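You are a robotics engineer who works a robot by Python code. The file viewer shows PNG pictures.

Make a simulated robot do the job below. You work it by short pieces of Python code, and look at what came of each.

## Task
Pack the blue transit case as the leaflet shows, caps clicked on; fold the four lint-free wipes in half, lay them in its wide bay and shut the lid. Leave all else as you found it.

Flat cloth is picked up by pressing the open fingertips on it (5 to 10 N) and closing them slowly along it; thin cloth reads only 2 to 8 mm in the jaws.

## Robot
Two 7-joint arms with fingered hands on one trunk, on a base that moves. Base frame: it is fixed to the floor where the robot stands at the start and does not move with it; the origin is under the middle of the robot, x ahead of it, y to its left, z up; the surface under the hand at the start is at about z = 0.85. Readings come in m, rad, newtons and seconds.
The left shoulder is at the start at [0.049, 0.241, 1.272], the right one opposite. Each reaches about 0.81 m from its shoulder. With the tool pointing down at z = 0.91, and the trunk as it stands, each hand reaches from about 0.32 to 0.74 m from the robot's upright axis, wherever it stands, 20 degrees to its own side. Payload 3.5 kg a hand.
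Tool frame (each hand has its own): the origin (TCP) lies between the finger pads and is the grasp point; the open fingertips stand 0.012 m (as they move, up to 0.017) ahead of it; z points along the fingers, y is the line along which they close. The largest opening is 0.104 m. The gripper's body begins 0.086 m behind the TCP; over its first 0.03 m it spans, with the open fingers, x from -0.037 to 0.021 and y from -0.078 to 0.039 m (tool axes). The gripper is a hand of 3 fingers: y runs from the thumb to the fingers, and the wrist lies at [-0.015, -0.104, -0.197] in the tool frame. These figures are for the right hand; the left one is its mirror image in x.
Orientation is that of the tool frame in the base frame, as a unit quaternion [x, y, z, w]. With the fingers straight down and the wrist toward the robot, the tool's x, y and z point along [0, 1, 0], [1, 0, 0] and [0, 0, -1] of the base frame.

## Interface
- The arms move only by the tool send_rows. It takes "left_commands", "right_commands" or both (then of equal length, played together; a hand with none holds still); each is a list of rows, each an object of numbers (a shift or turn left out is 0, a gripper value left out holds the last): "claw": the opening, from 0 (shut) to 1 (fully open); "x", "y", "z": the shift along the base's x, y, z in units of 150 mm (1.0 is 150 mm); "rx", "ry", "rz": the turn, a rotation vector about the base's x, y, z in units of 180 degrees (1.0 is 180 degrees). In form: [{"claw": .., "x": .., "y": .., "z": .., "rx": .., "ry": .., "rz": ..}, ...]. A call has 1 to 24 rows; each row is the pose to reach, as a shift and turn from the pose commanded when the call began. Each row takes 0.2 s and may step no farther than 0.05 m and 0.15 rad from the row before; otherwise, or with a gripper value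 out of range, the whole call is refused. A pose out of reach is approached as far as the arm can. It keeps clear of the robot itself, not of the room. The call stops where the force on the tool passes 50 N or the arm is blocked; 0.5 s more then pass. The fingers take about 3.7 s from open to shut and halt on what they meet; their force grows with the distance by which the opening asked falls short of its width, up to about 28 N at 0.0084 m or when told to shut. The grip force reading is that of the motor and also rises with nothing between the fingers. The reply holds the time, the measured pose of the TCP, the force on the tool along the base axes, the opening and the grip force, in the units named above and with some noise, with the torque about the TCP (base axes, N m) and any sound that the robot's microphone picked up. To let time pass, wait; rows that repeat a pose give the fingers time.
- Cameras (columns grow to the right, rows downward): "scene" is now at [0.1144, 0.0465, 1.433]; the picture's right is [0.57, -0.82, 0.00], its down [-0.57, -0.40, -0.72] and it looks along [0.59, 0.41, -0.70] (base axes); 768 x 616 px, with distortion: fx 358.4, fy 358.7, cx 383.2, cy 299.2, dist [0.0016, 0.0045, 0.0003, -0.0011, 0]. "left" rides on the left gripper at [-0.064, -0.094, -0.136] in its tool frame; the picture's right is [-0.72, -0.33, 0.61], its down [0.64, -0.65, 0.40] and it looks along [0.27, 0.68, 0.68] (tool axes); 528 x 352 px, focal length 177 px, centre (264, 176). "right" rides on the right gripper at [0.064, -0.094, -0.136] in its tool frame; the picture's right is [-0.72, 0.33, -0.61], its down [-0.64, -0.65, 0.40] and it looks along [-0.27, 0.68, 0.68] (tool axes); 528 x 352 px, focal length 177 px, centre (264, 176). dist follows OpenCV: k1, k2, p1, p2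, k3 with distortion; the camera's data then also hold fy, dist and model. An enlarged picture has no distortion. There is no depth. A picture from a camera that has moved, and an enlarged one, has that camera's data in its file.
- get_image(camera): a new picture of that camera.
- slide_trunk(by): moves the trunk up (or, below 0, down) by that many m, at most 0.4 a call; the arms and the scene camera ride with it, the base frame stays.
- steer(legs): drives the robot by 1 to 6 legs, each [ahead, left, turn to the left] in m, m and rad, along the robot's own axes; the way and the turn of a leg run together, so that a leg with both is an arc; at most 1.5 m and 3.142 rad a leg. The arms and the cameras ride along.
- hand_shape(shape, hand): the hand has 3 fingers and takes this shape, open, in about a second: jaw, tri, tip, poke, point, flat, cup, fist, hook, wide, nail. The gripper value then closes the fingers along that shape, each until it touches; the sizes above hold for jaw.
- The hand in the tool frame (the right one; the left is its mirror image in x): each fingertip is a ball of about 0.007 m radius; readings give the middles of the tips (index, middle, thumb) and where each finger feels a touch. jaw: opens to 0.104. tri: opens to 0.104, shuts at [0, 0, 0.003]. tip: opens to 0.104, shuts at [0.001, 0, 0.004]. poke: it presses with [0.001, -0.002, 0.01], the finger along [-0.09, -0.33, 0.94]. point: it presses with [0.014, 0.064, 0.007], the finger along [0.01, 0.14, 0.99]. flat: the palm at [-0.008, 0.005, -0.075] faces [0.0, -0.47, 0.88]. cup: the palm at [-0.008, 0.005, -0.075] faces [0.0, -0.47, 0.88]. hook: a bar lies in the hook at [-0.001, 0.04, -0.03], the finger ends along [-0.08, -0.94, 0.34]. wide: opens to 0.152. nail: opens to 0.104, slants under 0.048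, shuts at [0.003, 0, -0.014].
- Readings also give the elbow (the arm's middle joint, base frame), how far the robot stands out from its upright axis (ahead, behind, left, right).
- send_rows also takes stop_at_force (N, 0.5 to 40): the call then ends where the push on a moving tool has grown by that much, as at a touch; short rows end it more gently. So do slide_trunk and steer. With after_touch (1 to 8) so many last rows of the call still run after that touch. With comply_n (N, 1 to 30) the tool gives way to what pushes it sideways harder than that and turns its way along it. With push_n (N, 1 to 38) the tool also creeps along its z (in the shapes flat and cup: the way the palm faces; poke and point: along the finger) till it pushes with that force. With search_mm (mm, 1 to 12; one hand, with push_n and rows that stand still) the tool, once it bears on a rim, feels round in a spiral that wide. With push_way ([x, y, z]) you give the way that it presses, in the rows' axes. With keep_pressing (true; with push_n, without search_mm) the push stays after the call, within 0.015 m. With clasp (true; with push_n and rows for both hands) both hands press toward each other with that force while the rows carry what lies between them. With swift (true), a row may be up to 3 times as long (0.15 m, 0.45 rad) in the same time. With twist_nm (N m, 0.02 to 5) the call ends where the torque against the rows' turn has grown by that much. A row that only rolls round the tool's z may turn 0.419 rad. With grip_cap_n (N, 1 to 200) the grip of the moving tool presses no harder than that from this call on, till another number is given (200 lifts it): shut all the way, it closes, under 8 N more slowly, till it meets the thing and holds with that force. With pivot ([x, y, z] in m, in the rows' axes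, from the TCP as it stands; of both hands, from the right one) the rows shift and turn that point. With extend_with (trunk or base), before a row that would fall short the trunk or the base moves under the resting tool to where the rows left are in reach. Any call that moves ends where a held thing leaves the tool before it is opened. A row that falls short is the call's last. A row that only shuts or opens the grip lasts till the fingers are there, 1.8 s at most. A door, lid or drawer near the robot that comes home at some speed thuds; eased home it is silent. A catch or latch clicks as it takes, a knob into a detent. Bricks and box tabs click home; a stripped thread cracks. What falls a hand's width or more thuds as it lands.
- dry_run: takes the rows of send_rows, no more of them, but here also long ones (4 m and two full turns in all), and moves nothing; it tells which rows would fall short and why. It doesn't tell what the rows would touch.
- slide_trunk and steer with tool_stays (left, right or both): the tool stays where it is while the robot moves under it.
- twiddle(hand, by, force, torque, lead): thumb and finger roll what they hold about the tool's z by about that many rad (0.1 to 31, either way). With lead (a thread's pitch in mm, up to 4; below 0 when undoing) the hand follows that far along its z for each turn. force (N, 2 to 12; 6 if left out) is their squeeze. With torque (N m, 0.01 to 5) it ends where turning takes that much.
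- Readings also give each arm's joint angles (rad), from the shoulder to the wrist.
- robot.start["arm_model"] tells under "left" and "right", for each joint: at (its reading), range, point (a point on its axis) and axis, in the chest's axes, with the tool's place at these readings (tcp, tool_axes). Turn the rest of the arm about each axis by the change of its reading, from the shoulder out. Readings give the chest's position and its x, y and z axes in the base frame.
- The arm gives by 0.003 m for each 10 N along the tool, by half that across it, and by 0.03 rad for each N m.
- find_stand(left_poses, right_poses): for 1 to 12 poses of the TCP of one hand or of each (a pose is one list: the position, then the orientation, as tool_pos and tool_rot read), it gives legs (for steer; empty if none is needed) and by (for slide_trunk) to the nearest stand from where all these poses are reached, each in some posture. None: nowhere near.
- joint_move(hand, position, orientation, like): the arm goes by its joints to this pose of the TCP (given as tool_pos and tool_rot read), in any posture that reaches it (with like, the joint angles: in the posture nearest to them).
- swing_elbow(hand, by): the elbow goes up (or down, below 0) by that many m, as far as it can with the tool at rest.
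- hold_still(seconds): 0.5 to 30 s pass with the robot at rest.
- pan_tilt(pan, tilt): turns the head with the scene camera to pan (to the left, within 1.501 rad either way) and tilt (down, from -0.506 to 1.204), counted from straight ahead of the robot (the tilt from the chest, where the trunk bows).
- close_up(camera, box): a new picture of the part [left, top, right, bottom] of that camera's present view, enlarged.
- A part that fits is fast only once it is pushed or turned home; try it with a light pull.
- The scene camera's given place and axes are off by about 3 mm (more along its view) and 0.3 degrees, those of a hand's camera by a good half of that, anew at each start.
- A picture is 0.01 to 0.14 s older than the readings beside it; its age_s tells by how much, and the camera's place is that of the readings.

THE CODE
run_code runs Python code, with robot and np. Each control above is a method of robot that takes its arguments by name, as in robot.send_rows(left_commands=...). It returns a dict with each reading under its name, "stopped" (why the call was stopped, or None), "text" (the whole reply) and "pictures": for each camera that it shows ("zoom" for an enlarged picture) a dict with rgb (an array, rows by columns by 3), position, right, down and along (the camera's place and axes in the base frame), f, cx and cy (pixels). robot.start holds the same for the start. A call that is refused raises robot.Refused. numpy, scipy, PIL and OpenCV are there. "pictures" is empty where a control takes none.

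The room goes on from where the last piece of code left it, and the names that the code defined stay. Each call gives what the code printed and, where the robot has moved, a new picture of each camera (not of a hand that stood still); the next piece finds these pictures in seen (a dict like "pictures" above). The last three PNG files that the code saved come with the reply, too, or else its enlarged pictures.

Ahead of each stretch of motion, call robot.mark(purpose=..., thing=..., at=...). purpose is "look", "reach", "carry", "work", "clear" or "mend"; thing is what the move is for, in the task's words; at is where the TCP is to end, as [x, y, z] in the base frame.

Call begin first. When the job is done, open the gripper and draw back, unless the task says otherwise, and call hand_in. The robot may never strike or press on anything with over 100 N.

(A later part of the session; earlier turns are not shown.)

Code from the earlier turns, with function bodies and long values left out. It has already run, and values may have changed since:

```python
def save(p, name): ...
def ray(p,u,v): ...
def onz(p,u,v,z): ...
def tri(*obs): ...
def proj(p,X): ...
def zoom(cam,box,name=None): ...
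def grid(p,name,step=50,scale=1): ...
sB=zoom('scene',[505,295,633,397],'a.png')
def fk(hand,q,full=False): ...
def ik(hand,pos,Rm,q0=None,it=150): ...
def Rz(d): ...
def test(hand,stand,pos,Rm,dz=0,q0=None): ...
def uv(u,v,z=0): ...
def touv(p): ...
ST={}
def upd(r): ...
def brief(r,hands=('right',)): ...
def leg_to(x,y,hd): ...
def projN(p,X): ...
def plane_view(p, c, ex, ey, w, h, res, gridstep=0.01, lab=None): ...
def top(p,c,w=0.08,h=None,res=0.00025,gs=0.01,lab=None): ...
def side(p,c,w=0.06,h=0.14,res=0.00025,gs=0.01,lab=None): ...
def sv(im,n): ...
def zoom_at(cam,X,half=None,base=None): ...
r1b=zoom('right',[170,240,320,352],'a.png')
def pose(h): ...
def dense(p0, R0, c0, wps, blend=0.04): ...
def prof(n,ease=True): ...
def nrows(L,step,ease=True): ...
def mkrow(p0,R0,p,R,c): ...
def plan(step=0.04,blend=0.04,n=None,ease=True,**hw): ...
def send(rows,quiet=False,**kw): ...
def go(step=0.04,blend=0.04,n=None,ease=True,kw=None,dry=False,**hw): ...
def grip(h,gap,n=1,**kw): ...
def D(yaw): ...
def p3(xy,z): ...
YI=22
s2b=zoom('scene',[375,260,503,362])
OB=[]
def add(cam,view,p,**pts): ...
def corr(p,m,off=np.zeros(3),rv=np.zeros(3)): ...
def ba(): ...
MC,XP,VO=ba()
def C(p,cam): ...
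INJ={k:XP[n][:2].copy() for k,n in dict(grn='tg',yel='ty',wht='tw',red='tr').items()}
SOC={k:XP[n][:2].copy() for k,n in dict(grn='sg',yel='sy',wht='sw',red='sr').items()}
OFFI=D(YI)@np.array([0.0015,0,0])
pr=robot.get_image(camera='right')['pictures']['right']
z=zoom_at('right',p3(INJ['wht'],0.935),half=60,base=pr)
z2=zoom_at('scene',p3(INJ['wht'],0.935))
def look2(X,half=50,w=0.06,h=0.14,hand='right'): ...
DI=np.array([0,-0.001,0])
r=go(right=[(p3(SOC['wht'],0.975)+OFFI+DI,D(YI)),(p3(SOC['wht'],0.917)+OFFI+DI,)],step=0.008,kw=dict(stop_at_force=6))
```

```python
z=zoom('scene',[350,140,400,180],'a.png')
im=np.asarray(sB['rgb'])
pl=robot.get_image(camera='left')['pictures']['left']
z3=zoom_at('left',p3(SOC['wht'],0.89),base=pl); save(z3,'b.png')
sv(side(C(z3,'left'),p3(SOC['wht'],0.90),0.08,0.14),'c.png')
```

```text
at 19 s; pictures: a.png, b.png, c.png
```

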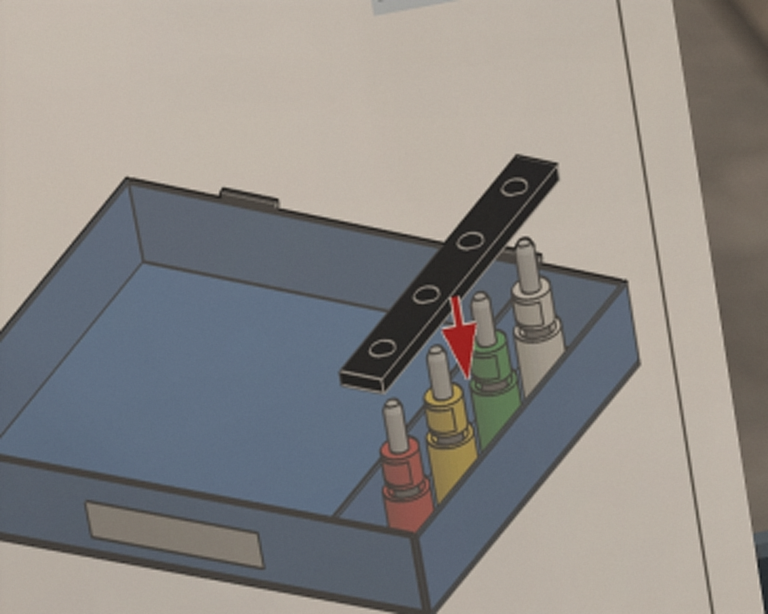

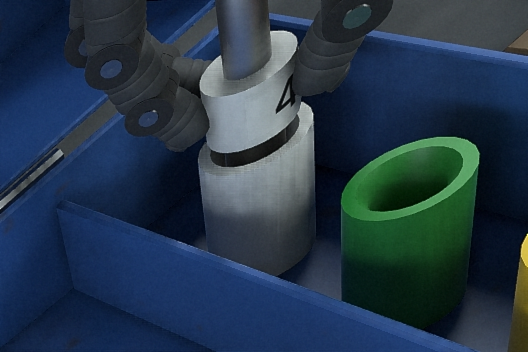

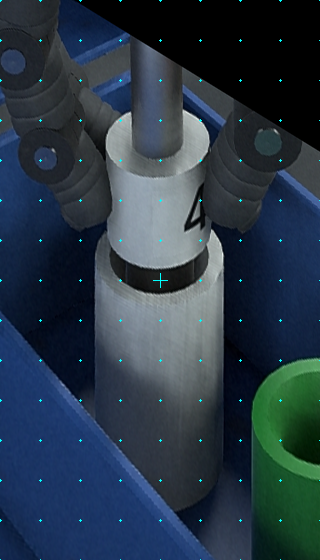

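```python
NAME={'wht':'white injector 4','grn':'green injector 3','yel':'yellow injector 2','red':'red injector 1'}
def release_and_fetch(prev,k,zt=1.01,zc=1.025):
    p,_=pose('right')
    robot.mark(purpose='clear',thing=NAME[prev],at=[p[0],p[1],zt])
    grip('right',0.042)
    t=p3(INJ[k],0.932)+OFFI
    robot.mark(purpose='reach',thing=NAME[k],at=t.tolist())
    go(right=[(p3(p,zt+0.005),D(YI),0.046),(p3(t,zt+0.005),None,0.046),(t,None,0.042)],step=0.033,blend=0.025)
    r=grip('right',0.012,grip_cap_n=15)
    assert 0.018<r['right_finger_gap']<0.026
    t2=p3(SOC[k],0.988)+OFFI+DI
    robot.mark(purpose='carry',thing=NAME[k],at=p3(t2,0.927).tolist())
    go(right=[(p3(t,zc),D(YI)),(p3(t2,zc),),(t2,)],step=0.035,blend=0.025)
    look2(p3(SOC[k],0.946))
release_and_fetch('wht','grn')
```

```text
t=20.4 stop=None | right pos [0.9327 0.1241 0.9264] F [ 0.6  0.1 -0.1] T [-0.01  0.07  0.03] gap 0.0410 gf 0.1
t=23.9 stop=None | right pos [0.6665 0.0614 0.9322] F [-0.1  0.4  0.3] T [-0.08 -0.02 -0.02] gap 0.0428 gf 0.1
t=25.1 stop=None | right pos [0.6664 0.0616 0.9323] F [-0.1  0.6  0.1] T [-0.05 -0.01 -0.02] gap 0.0194 gf 13.3 | right_touch: [[0.0042, 0.0108, 0.0036], [-0.0091, 0.0118, 0.0026], [0.0003, -0.0125, 0.003]]
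t=27.9 stop=None | right pos [0.8771 0.1449 0.9876] F [ 0.   0.5 -1. ] T [-0.08  0.01 -0.03] gap 0.0184 gf 14.5 | right_touch: [[0.004, 0.0115, 0.0042], [-0.0096, 0.011, 0.0029], [0.0001, -0.0129, 0.0034]]
at 28 s; pictures: scene, right, a.png, b.png, c.png
```

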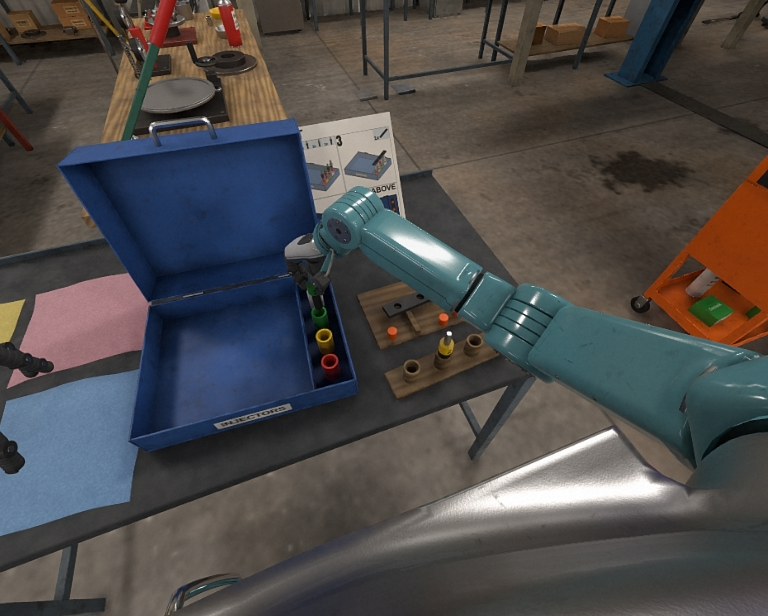

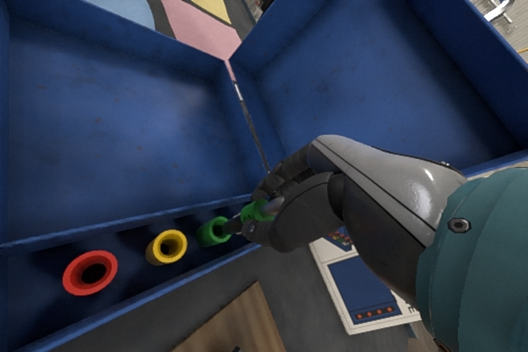

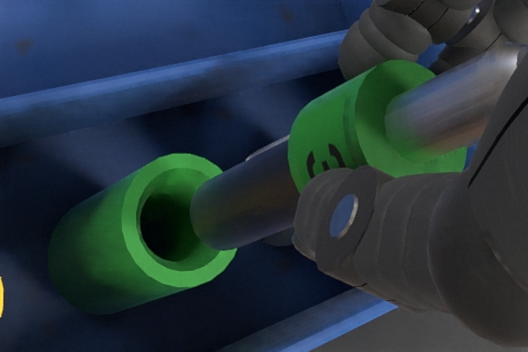

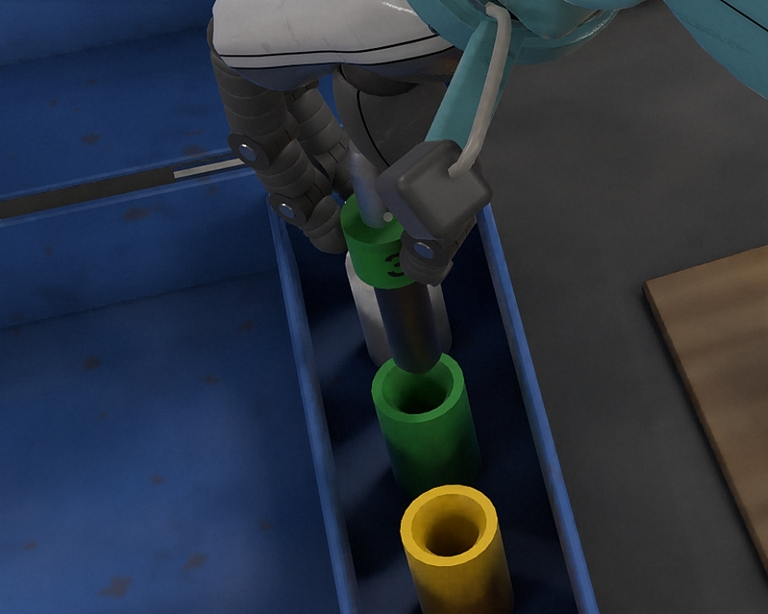

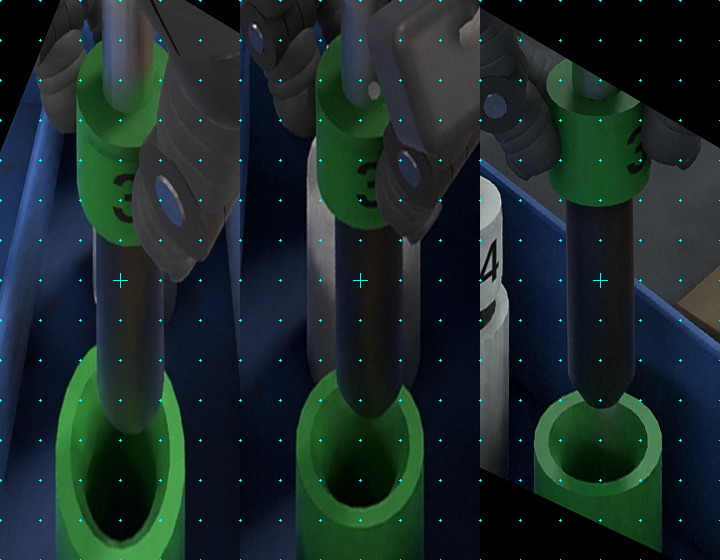

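```python
def seat(d):
    p,_=pose('right'); q=p+np.array([d[0],d[1],0])
    r=go(right=[(p3(q,0.978),D(YI)),(p3(q,0.92),)],step=0.008,blend=0.004,kw=dict(stop_at_force=5))
    return r
r=seat([-0.001,0.003])
assert r['right_tool_pos'][2]<0.9295
DI=np.array([0,0,0.])
release_and_fetch('grn','yel',zc=1.03)
```

```text
t=31.3 stop=stopped in row 10 (right hand): the force on the tool changed by as much as was asked; the commanded pose now lies on the row's line, as far along as the tool got | right pos [0.8762 0.1474 0.9283] F [ 0.1 -0.1 -0.9] T [ 0.05 -0.03  0.01] gap 0.0191 gf 15.1 | right_touch: [[0.0043, 0.0113, 0.0042], [-0.009, 0.0111, 0.003], [-0.0013, -0.0132, 0.0018]]
t=32.7 stop=None | right pos [0.8762 0.1473 0.9281] F [-0.1 -0.4 -0.2] T [ 0.07 -0.03  0.03] gap 0.0410 gf 0.1
t=36.3 stop=None | right pos [ 0.6535 -0.0079  0.9318] F [-0.5  0.6  0.2] T [-0.09 -0.08 -0.06] gap 0.0421 gf 0.0
t=37.7 stop=None | right pos [ 0.6535 -0.008   0.9312] F [-0.5  0.5  0.1] T [-0.08 -0.08 -0.05] gap 0.0184 gf 10.8 | right_touch: [[0.0037, 0.0122, 0.0045], [-0.0082, 0.0111, 0.0036], [-0.0004, -0.0125, 0.0024]]
t=40.7 stop=None | right pos [0.8203 0.1644 0.9883] F [-0.3  0.9 -1.5] T [-0.12 -0.05 -0.06] gap 0.0184 gf 15.0 | right_touch: [[0.0041, 0.012, 0.0041], [-0.0094, 0.0111, 0.0028], [-0.0014, -0.0123, 0.0022]]
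at 41 s; pictures: scene, right, a.png, b.png, c.png
```

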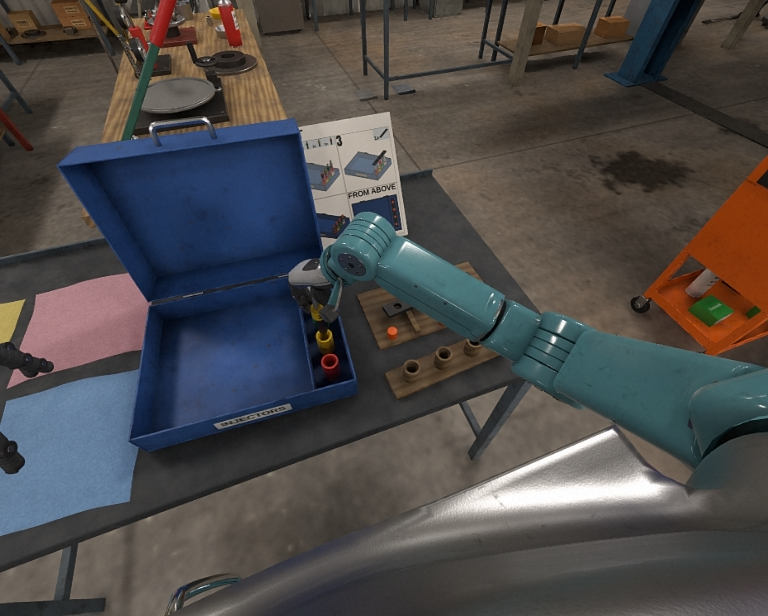

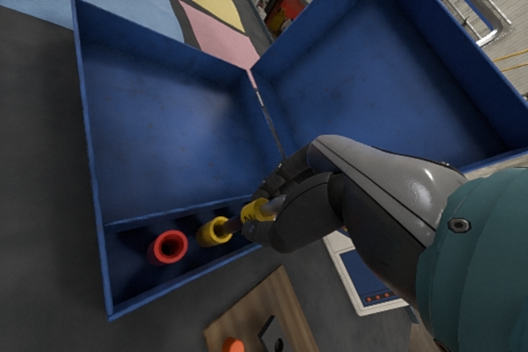

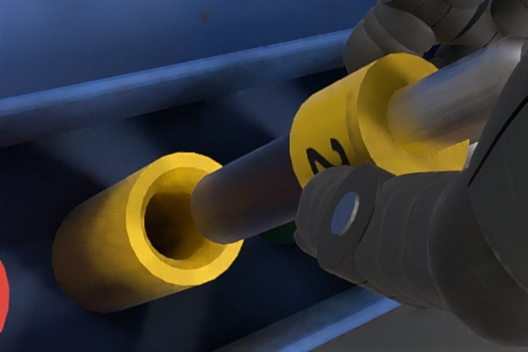

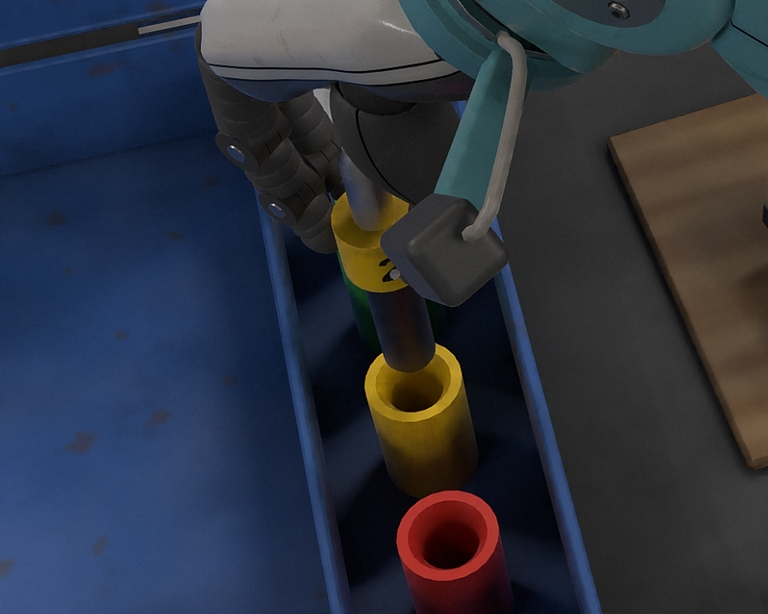

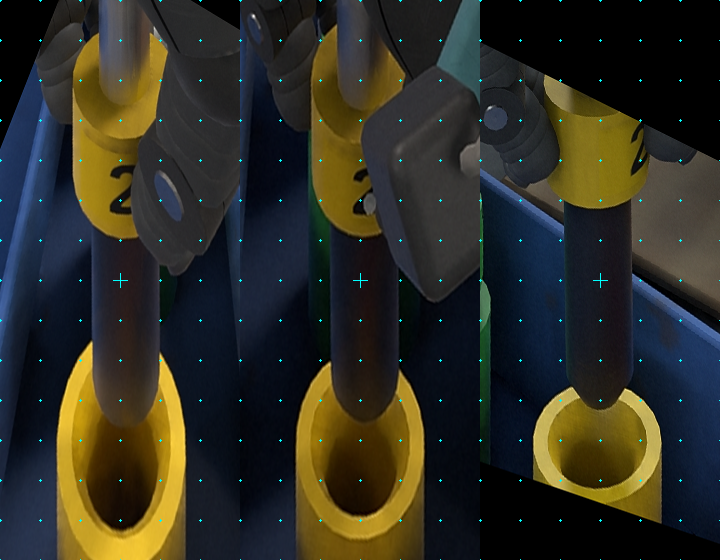

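```python
r=seat([-0.0002,0.0013])
assert r['right_tool_pos'][2]<0.9295
DI=np.array([0,0.001,0.])
release_and_fetch('yel','red',zc=1.02)
```

```text
t=44.2 stop=stopped in row 10 (right hand): the force on the tool changed by as much as was asked; the commanded pose now lies on the row's line, as far along as the tool got | right pos [0.8195 0.166  0.9269] F [-0.4  0.6 -0.3] T [-0.08 -0.06 -0.05] gap 0.0187 gf 14.8 | right_touch: [[0.0046, 0.0125, 0.005], [-0.0085, 0.011, 0.0027], [-0.0012, -0.0129, 0.0021]]
t=45.5 stop=None | right pos [0.8196 0.1657 0.9268] F [-0.4  0.7  0.1] T [-0.09 -0.06 -0.06] gap 0.0407 gf 0.1
t=49.5 stop=None | right pos [ 0.6299 -0.1463  0.9314] F [-0.6  0.5  0.4] T [-0.08 -0.05 -0.05] gap 0.0425 gf 0.1
t=50.9 stop=None | right pos [ 0.6297 -0.1462  0.9312] F [-0.6  0.6  0.5] T [-0.07 -0.06 -0.04] gap 0.0191 gf 10.5 | right_touch: [[0.0058, 0.0112, 0.0041], [-0.0077, 0.0105, 0.0031], [-0.0005, -0.0142, 0.0019]]
t=54.4 stop=None | right pos [0.7624 0.184  0.9881] F [-0.5  0.8 -1.1] T [-0.13 -0.05 -0.07] gap 0.0176 gf 14.8 | right_touch: [[0.0061, 0.0111, 0.0063], [-0.007, 0.0088, 0.0034], [0.001, -0.0146, 0.0023]]
at 54 s; pictures: scene, right, a.png, b.png, c.png
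```

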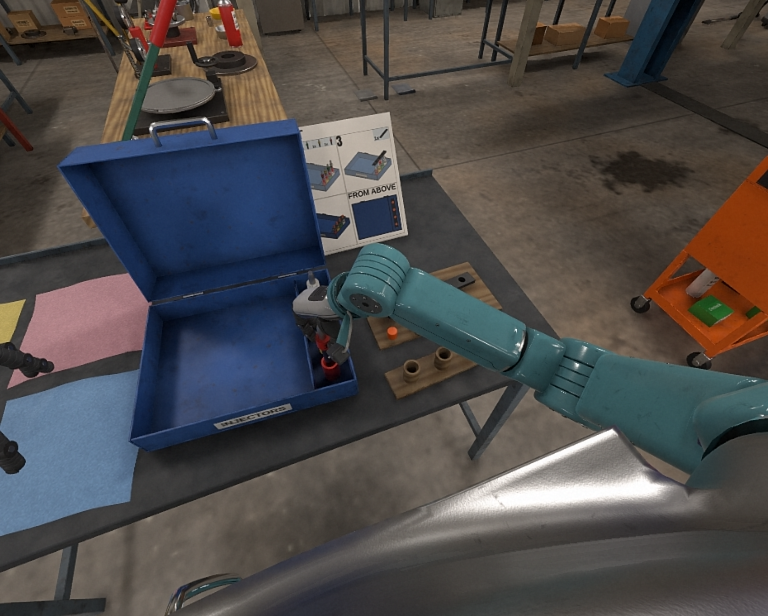

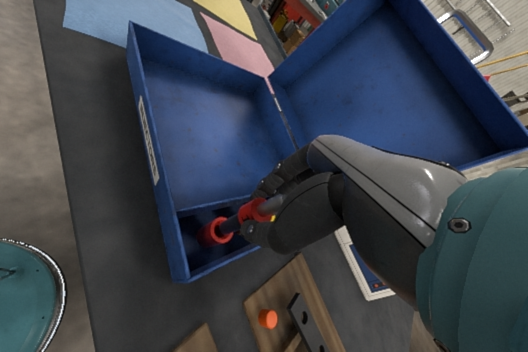

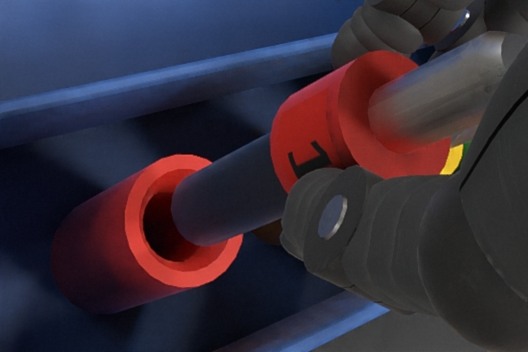

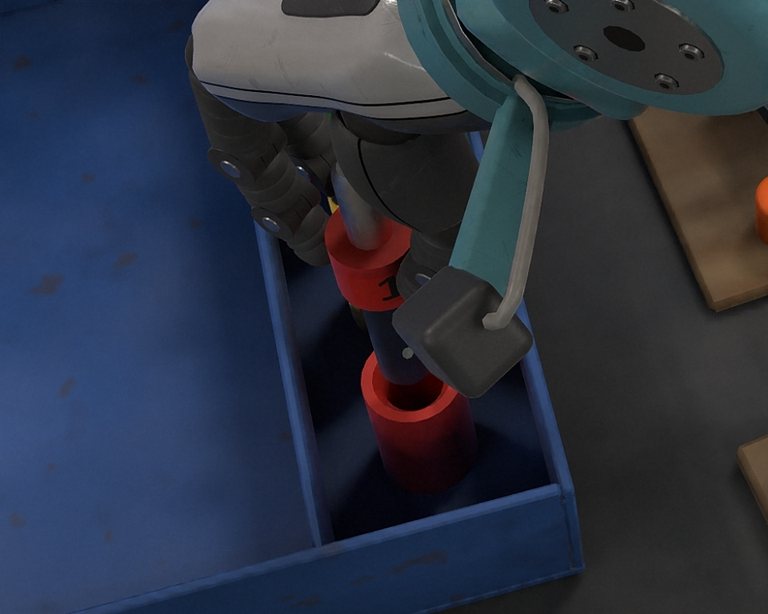

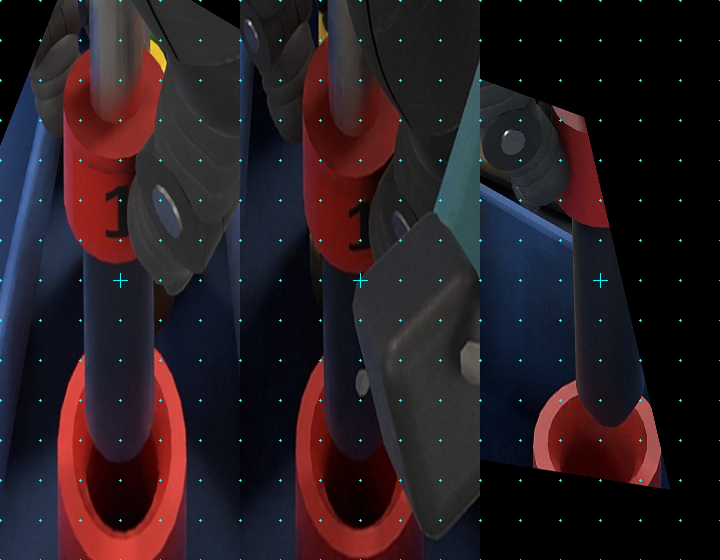

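```python
r=seat([0.0036,-0.0018])
cb=np.array([0.803,-0.10,0.8772])
ims=[top(C(p,c),cb,0.28,0.07,res=0.0003,lab=n) for p,c,n in ((s2b,'scene','s2b'),(r1b,'right','r1b'),(z2,'scene','z2'),(sB,'scene','sB'))]
sv(np.vstack(ims),'a.png')
```

```text
t=57.9 stop=stopped in row 10 (right hand): the force on the tool changed by as much as was asked; the commanded pose now lies on the row's line, as far along as the tool got | right pos [0.766  0.1824 0.9273] F [ 0.4  0.7 -0.8] T [-0.09  0.04 -0.02] gap 0.0180 gf 15.1 | right_touch: [[0.0061, 0.0097, 0.0042], [-0.007, 0.009, 0.0031], [0.0001, -0.015, 0.0017]]
at 58 s; pictures: scene, right, a.png
```

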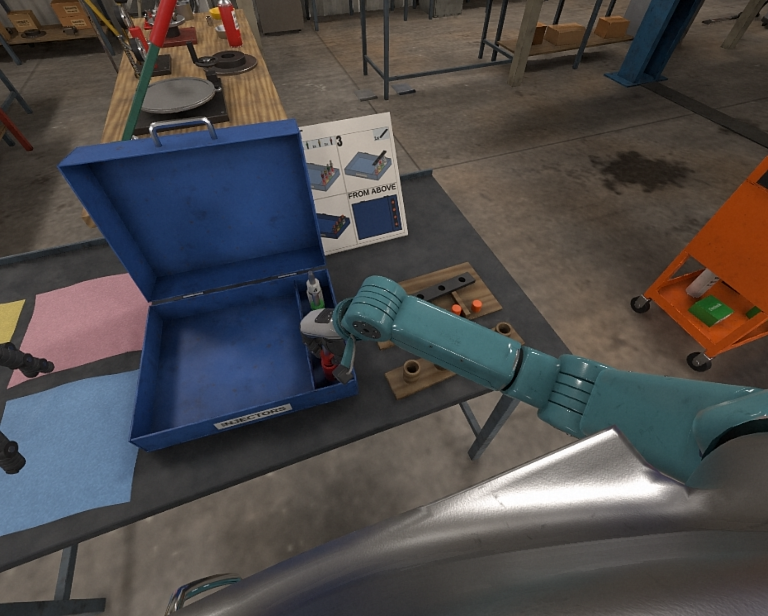

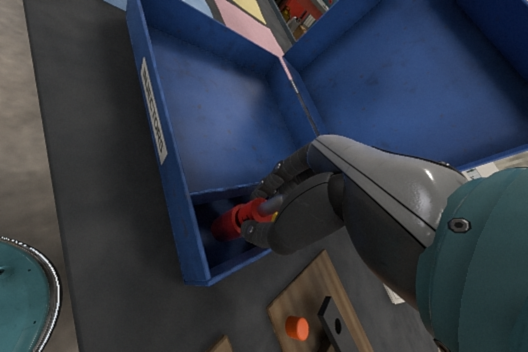

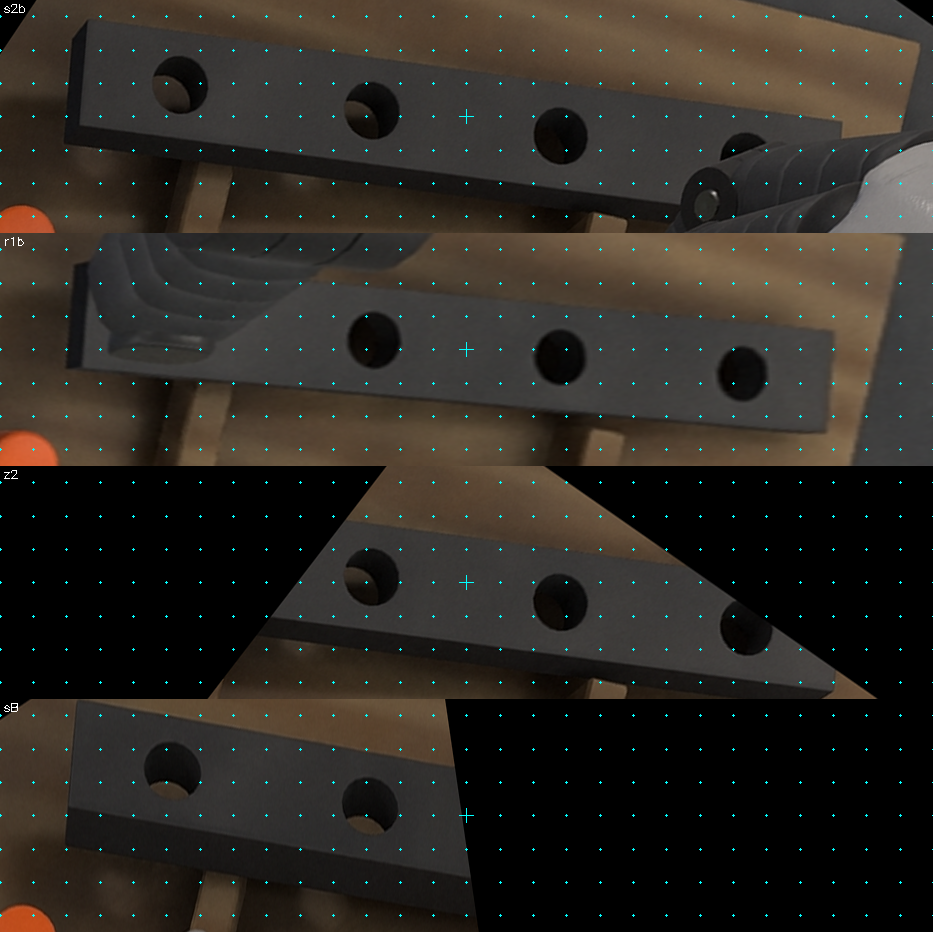

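```python
add('scene','S1',z2,h1=(44,112),h2=(172,59),h3=(292,10)) if False else None
OB=[(c,v,p,('H'+k[1] if k[0]=='h' else k),u) for c,v,p,k,u in OB]
add('scene','S1',z2,H2=(44,112),H3=(172,59),H4=(292.5,9))
MC,XP,VO=ba()
for c in MC: print(c,MC[c])
for k in XP: print(k,XP[k])
H=np.array([XP['H%d'%i] for i in (1,2,3,4)]); print(np.diff(H,axis=0),np.linalg.norm(np.diff(H,axis=0),axis=1))
pr=robot.get_image(camera='right')['pictures']['right']
zb=zoom('right',[260,250,410,350],'a.png')
save(zoom('scene',[425,255,505,320]),'b.png')
```

```text
code15:41: RuntimeWarning: Mean of empty slice.
  zs=np.array([X[n][2] for n in names if n[0]==grp and len(n)==2]); out+=list((zs-zs.mean())/.0003)
numpy/_core/_methods.py:144: RuntimeWarning: invalid value encountered in scalar divide
  ret = ret.dtype.type(ret / rcount)
rms 0.5595287216942486 []
scene [ 0.0009  0.0002 -0.0052  0.0027 -0.0068  0.0011]
left [-0.0001  0.0006 -0.0018  0.0005  0.0003  0.0002]
right [-0.001  -0.001   0.0003  0.      0.0007  0.0006]
H1 [ 0.8111 -0.0118  0.8815]
H2 [ 0.8059 -0.0715  0.8772]
H3 [ 0.8009 -0.1313  0.8729]
H4 [ 0.7961 -0.1908  0.8679]
c1 [0.7684 0.0326 0.8744]
c2 [ 0.7335 -0.0789  0.8746]
c3 [ 0.7366 -0.1185  0.8744]
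c4 [ 0.7197 -0.1654  0.8745]
sg [0.8771 0.1441 0.9061]
sr [0.7629 0.1819 0.9061]
sw [0.9341 0.1251 0.906 ]
sy [0.82   0.163  0.9061]
tg [0.6676 0.0597 0.9699]
tr [ 0.6303 -0.1476  0.9697]
tw [ 0.6427 -0.0783  0.9699]
ty [ 0.6549 -0.0093  0.9699]
[[-0.0052 -0.0597 -0.0043]
 [-0.005  -0.0598 -0.0043]
 [-0.0048 -0.0595 -0.005 ]] [0.06   0.0602 0.0599]
at 58 s; pictures: a.png, b.png
```

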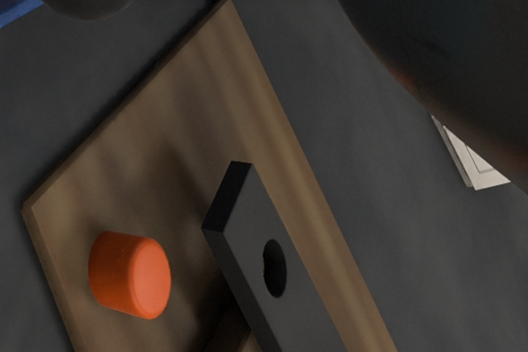

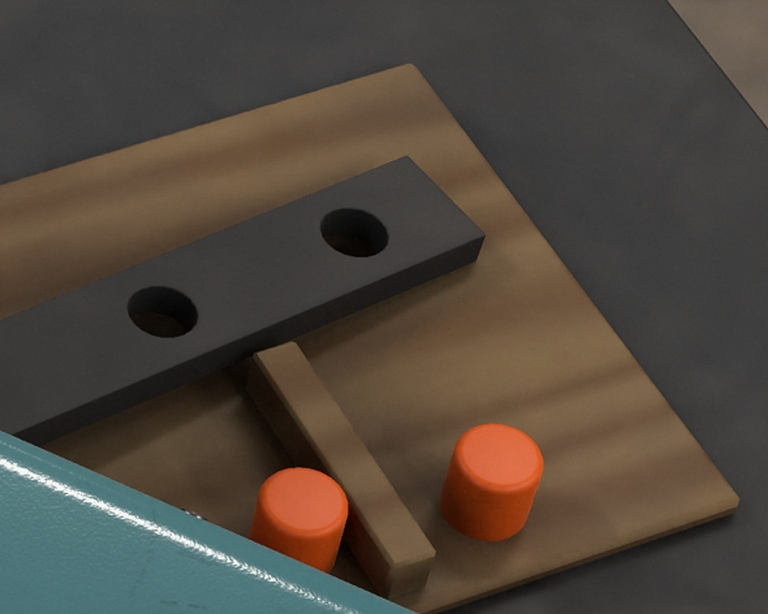

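```python
bx=H[0]-H[3]; bx/=np.linalg.norm(bx); by=np.array([bx[1],-bx[0],0]); by/=np.linalg.norm(by); bz=np.cross(bx,by)
RB=np.array([bx,by,bz]).T; BC=H.mean(0); TB=BC+0.002*bz+0.0012*bx
print(RB,TB)
p,_=pose('right')
robot.mark(purpose='clear',thing='red injector 1',at=[p[0],p[1],1.01])
grip('right',0.042)
robot.mark(purpose='reach',thing='retaining bar',at=TB.tolist())
r=go(right=[(p3(p,1.015),D(YI),0.046),(p3(TB,1.0)+np.array([0,0.03,0]),RB,0.05),(TB-0.04*bz,RB,0.05)],step=0.033,blend=0.03)
pr=robot.get_image(camera='right')['pictures']['right']; ps=robot.get_image(camera='scene')['pictures']['scene']
zr=zoom_at('right',BC,half=130,base=pr); save(zr,'a.png')
zs=zoom_at('scene',p3(SOC['yel'],0.95)+np.array([0.03,-0.01,0]),half=80,base=ps); save(zs,'b.png')
sv(plane_view(C(zr,'right'),BC,-bx,by,0.28,0.08,0.0003),'c.png')
zs3=zs
```

```text
[[ 0.0835  0.9965  0.0063]
 [ 0.9936 -0.0837  0.0753]
 [ 0.0755  0.     -0.9971]] [ 0.8036 -0.1     0.873 ]
t=59.3 stop=None | right pos [0.7659 0.1823 0.9272] F [0.4 0.7 0. ] T [-0.09  0.04 -0.02] gap 0.0428 gf 0.0
t=62.8 stop=None | right pos [ 0.8029 -0.1033  0.9128] F [-0.5  1.1  0.2] T [-0.16 -0.05 -0.07] gap 0.0490 gf 0.1
at 63 s; pictures: scene, right, a.png, b.png, c.png
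```

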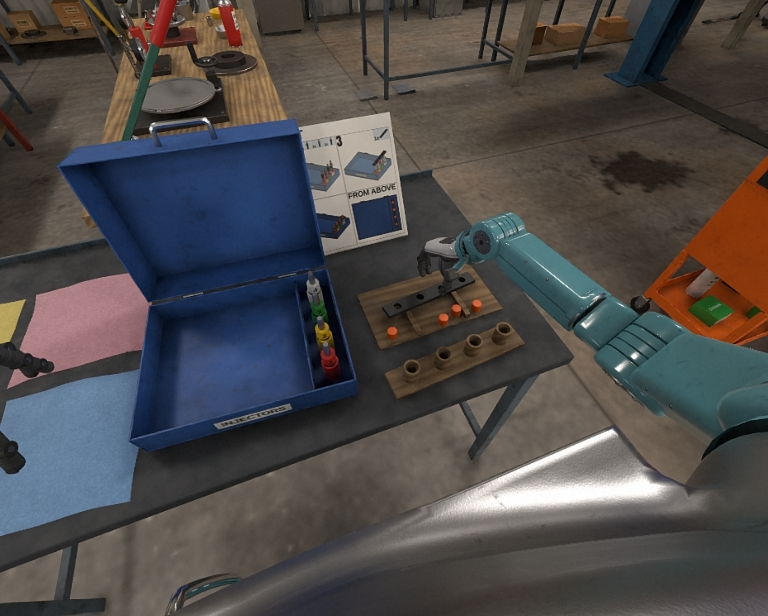

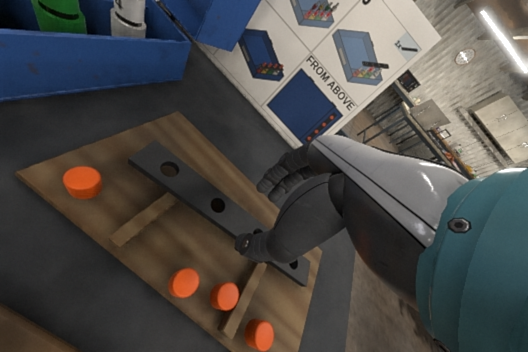

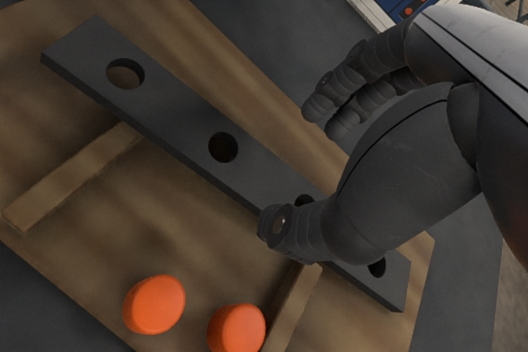

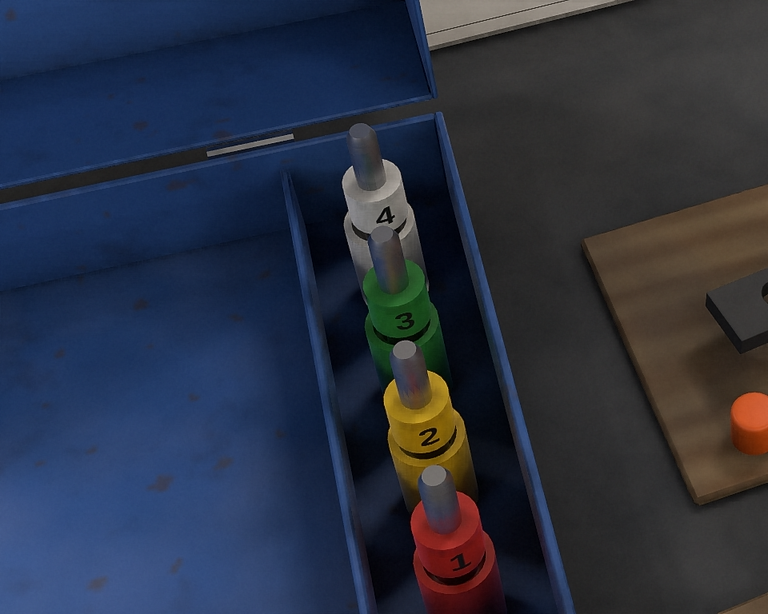

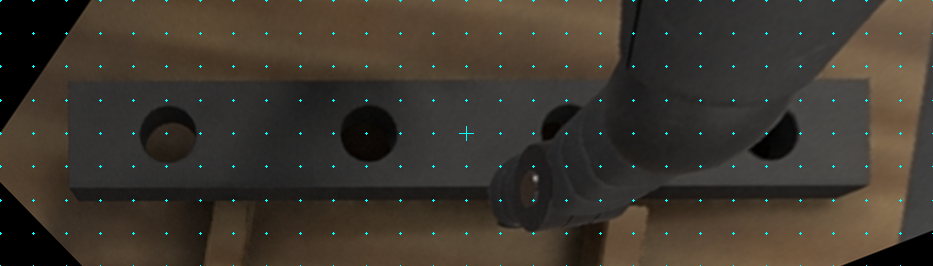

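```python
ct=np.array([0.8485,0.1535,0.966]); ax=(XP['sw']-XP['sr']); ax/=np.linalg.norm(ax); ay=np.array([-ax[1],ax[0],0])
zl=zoom('left',[395,10,528,100]); zs=zoom_at('scene',ct,base=ps)
def tipviews(ps_,z,n='c.png',w=0.24,h=0.05):
    sv(np.vstack([plane_view(C(p,c),p3(ct,z),ax,ay,w,h,0.00022) for p,c in ps_]),n)
tipviews([(zs,'scene'),(zl,'left')],0.966,'a.png')
r=go(right=[(TB,RB,0.046)],step=0.015)
r=grip('right',0.015,grip_cap_n=22); print(ST['right_fingertips'])
pr=robot.get_image(camera='right')['pictures']['right']
zr=zoom_at('right',BC,half=150,base=pr); save(zr,'b.png')
sv(plane_view(C(zr,'right'),BC,-bx,by,0.28,0.08,0.0003),'c.png')
```

```text
t=64.2 stop=None | right pos [ 0.8043 -0.0996  0.8731] F [0.1 0.1 0.8] T [-0.03  0.05  0.01] gap 0.0475 gf 0.0
t=65.5 stop=None | right pos [ 0.804  -0.0998  0.8725] F [-0.3  0.6  0.2] T [-0.08 -0.02 -0.03] gap 0.0266 gf 21.8 | right_touch: [[0.0057, 0.0149, 0.0037], [-0.0105, 0.0145, 0.0034], [-0.0003, -0.0163, 0.0031]]
[[0.0056, 0.0186, 0.0047], [-0.0113, 0.0199, 0.0046], [-0.0001, -0.0224, 0.0033]]
at 65 s; pictures: scene, right, a.png, b.png, c.png
```

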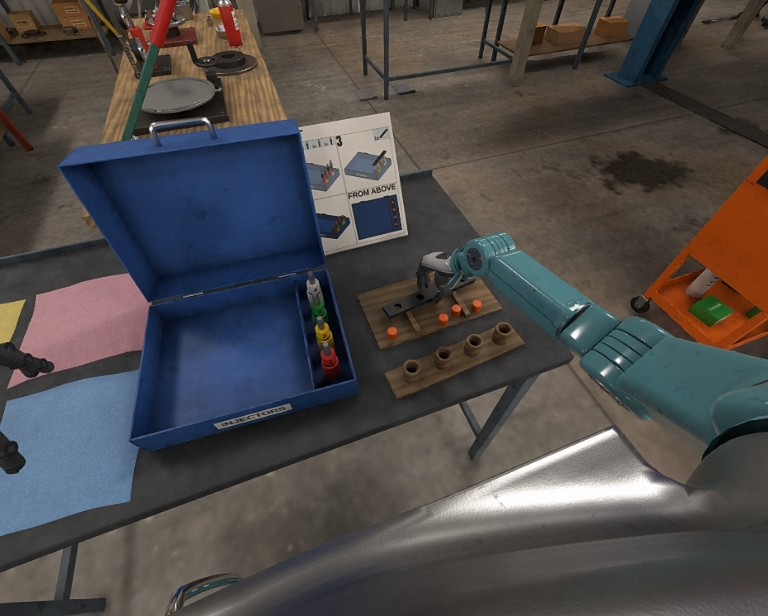

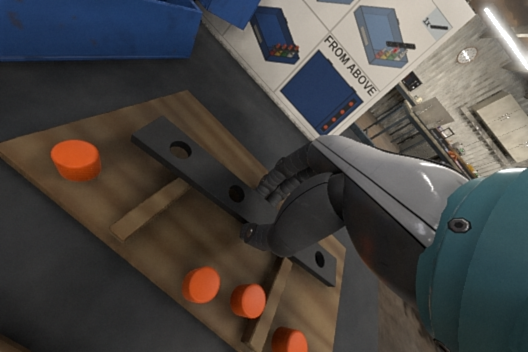

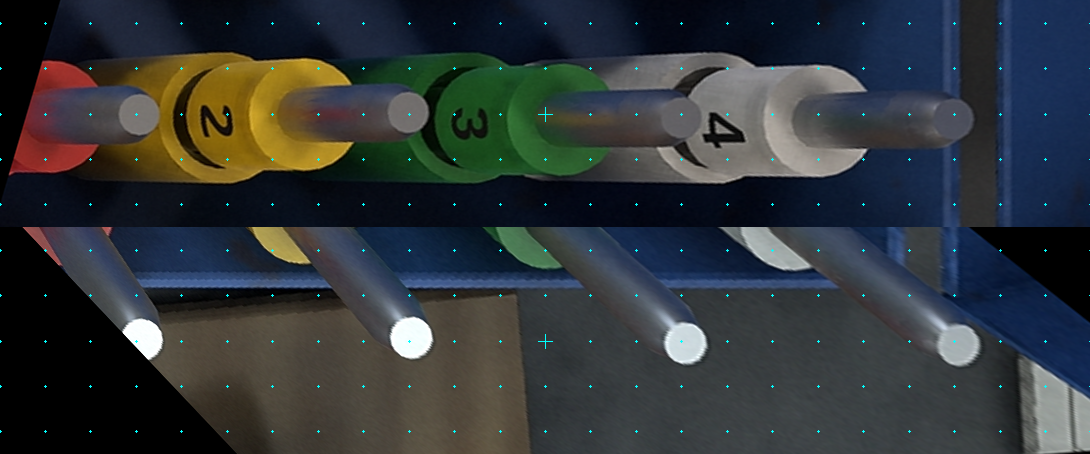

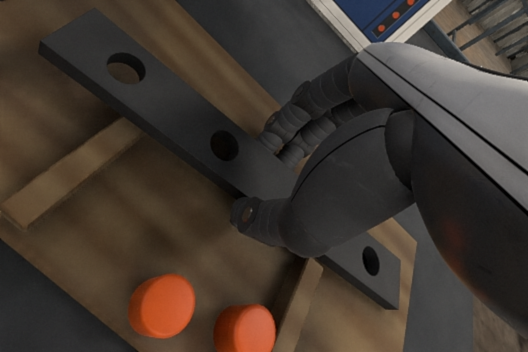

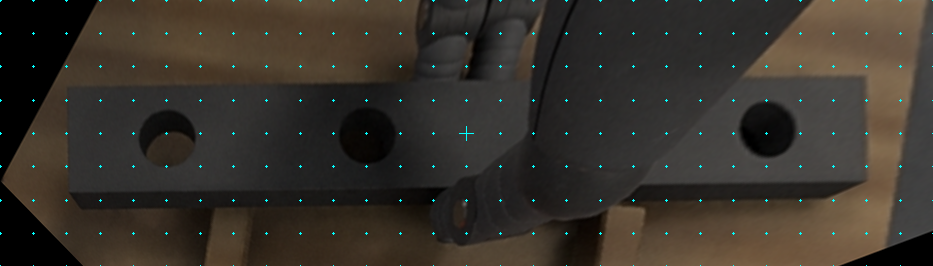

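```python
YB=np.degrees(np.arctan2(ax[1],ax[0]))+90-0.8
TP=p3(ct,0.984)+D(YB)@np.array([0.001,0.0,0]); print(YB,TP)
wps=[(TB+np.array([0,0,0.05]),D(-4.8)),(p3(TB,1.005)+np.array([0.005,0.03,0]),D(18)),(p3(TP,1.01),D(YB)),(TP,D(YB))]
go(right=wps,step=0.03,dry=True)
robot.mark(purpose='carry',thing='retaining bar',at=p3(TP,0.942).tolist())
r=go(right=wps,step=0.03,blend=0.03)
def three(X,hr=150):
    pr=robot.get_image(camera='right')['pictures']['right']; ps=robot.get_image(camera='scene')['pictures']['scene']
    return zoom_at('right',X,half=hr,base=pr),zoom_at('scene',X,half=72,base=ps),zoom('left',[395,0,528,90])
zr,zs,zl=three(p3(ct,0.985)); save(zs,'b.png'); save(zl,'c.png')
tipviews([(zr,'right'),(zs,'scene'),(zl,'left')],r['right_tool_pos'][2]+0.002,'a.png',w=0.26)
```

```text
70.82720575311262 [0.8476 0.1538 0.984 ]
19 rows: every row is in reach
right fingertips at the last pose, as now bent (base frame): [[0.848, 0.174, 0.98], [0.865, 0.169, 0.98], [0.84, 0.133, 0.981]]
t=69.7 stop=None | right pos [0.8475 0.1543 0.9844] F [ 0.2  0.4 -0.4] T [-0.08  0.04  0.02] gap 0.0263 gf 22.0 | right_touch: [[0.0059, 0.0153, 0.0034], [-0.0111, 0.0151, 0.0041], [0.0001, -0.017, 0.0023]]
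at 70 s; pictures: scene, right, b.png, c.png, a.png
```

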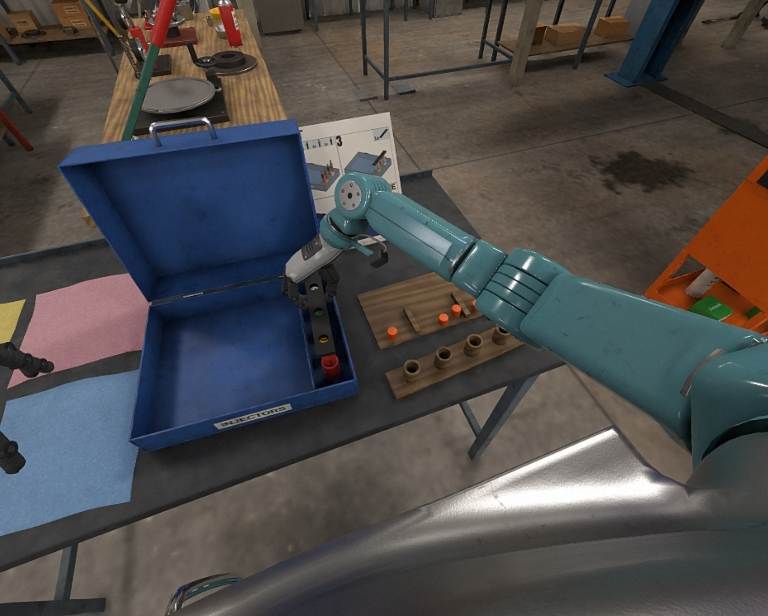

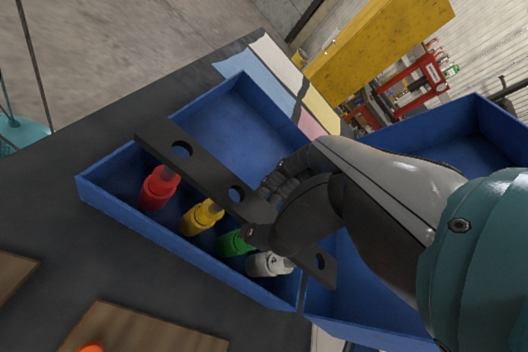

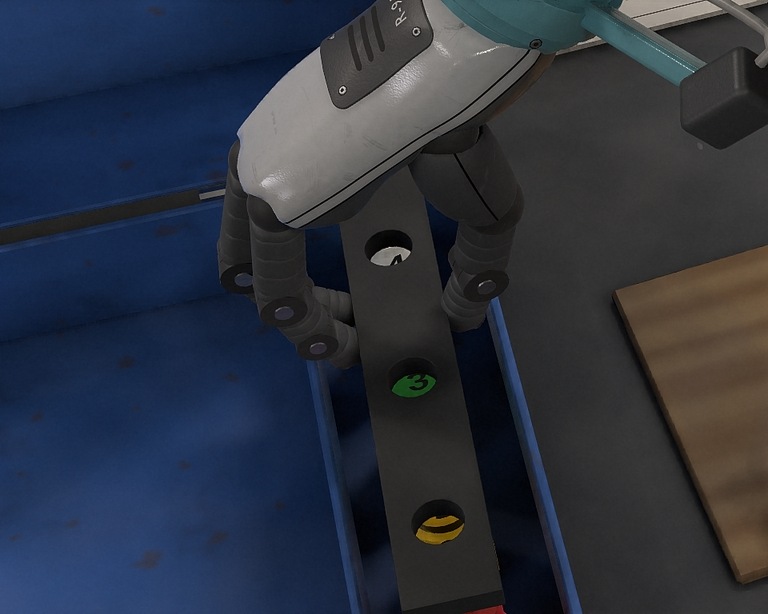

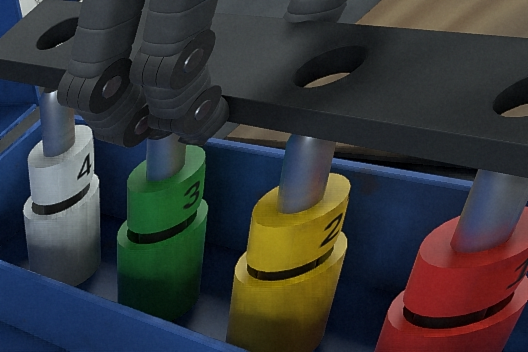

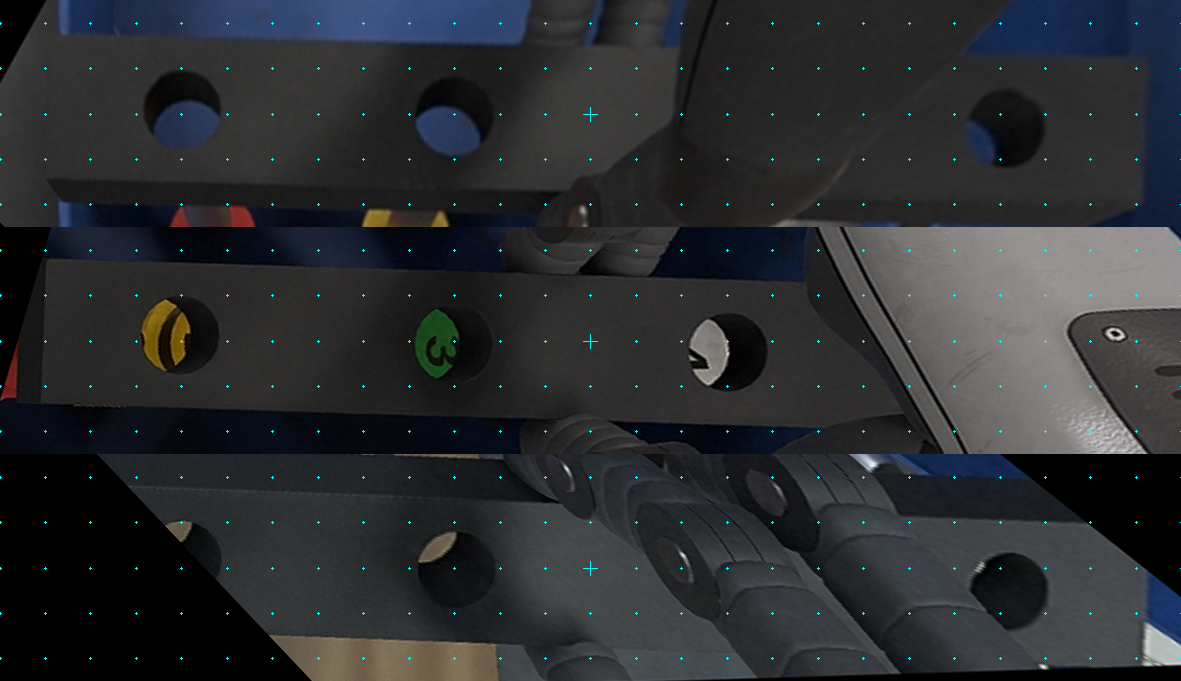

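```python
p,Rr=pose('right'); q=p+0.0012*ay-0.0003*ax; R2_=Rz(1.3)@Rr
r=go(right=[(p3(q,0.979),R2_),(p3(q,0.936),)],step=0.006,blend=0.002,kw=dict(stop_at_force=5))
zr,zs,zl=three(p3(ct,0.945)); save(zs,'b.png'); save(zl,'c.png'); save(zr,'a.png')
```

```text
t=72.6 stop=stopped in row 10 (right hand): the force on the tool changed by as much as was asked; the commanded pose now lies on the row's line, as far along as the tool got | right pos [0.8479 0.1554 0.9413] F [-0.1  0.7  1.4] T [-0.13 -0.07 -0.05] gap 0.0256 gf 22.4 | right_touch: [[0.0055, 0.0148, 0.004], [-0.0118, 0.0159, 0.004], [-0.0002, -0.0166, 0.0038]]
at 73 s; pictures: scene, right, b.png, c.png, a.png
```

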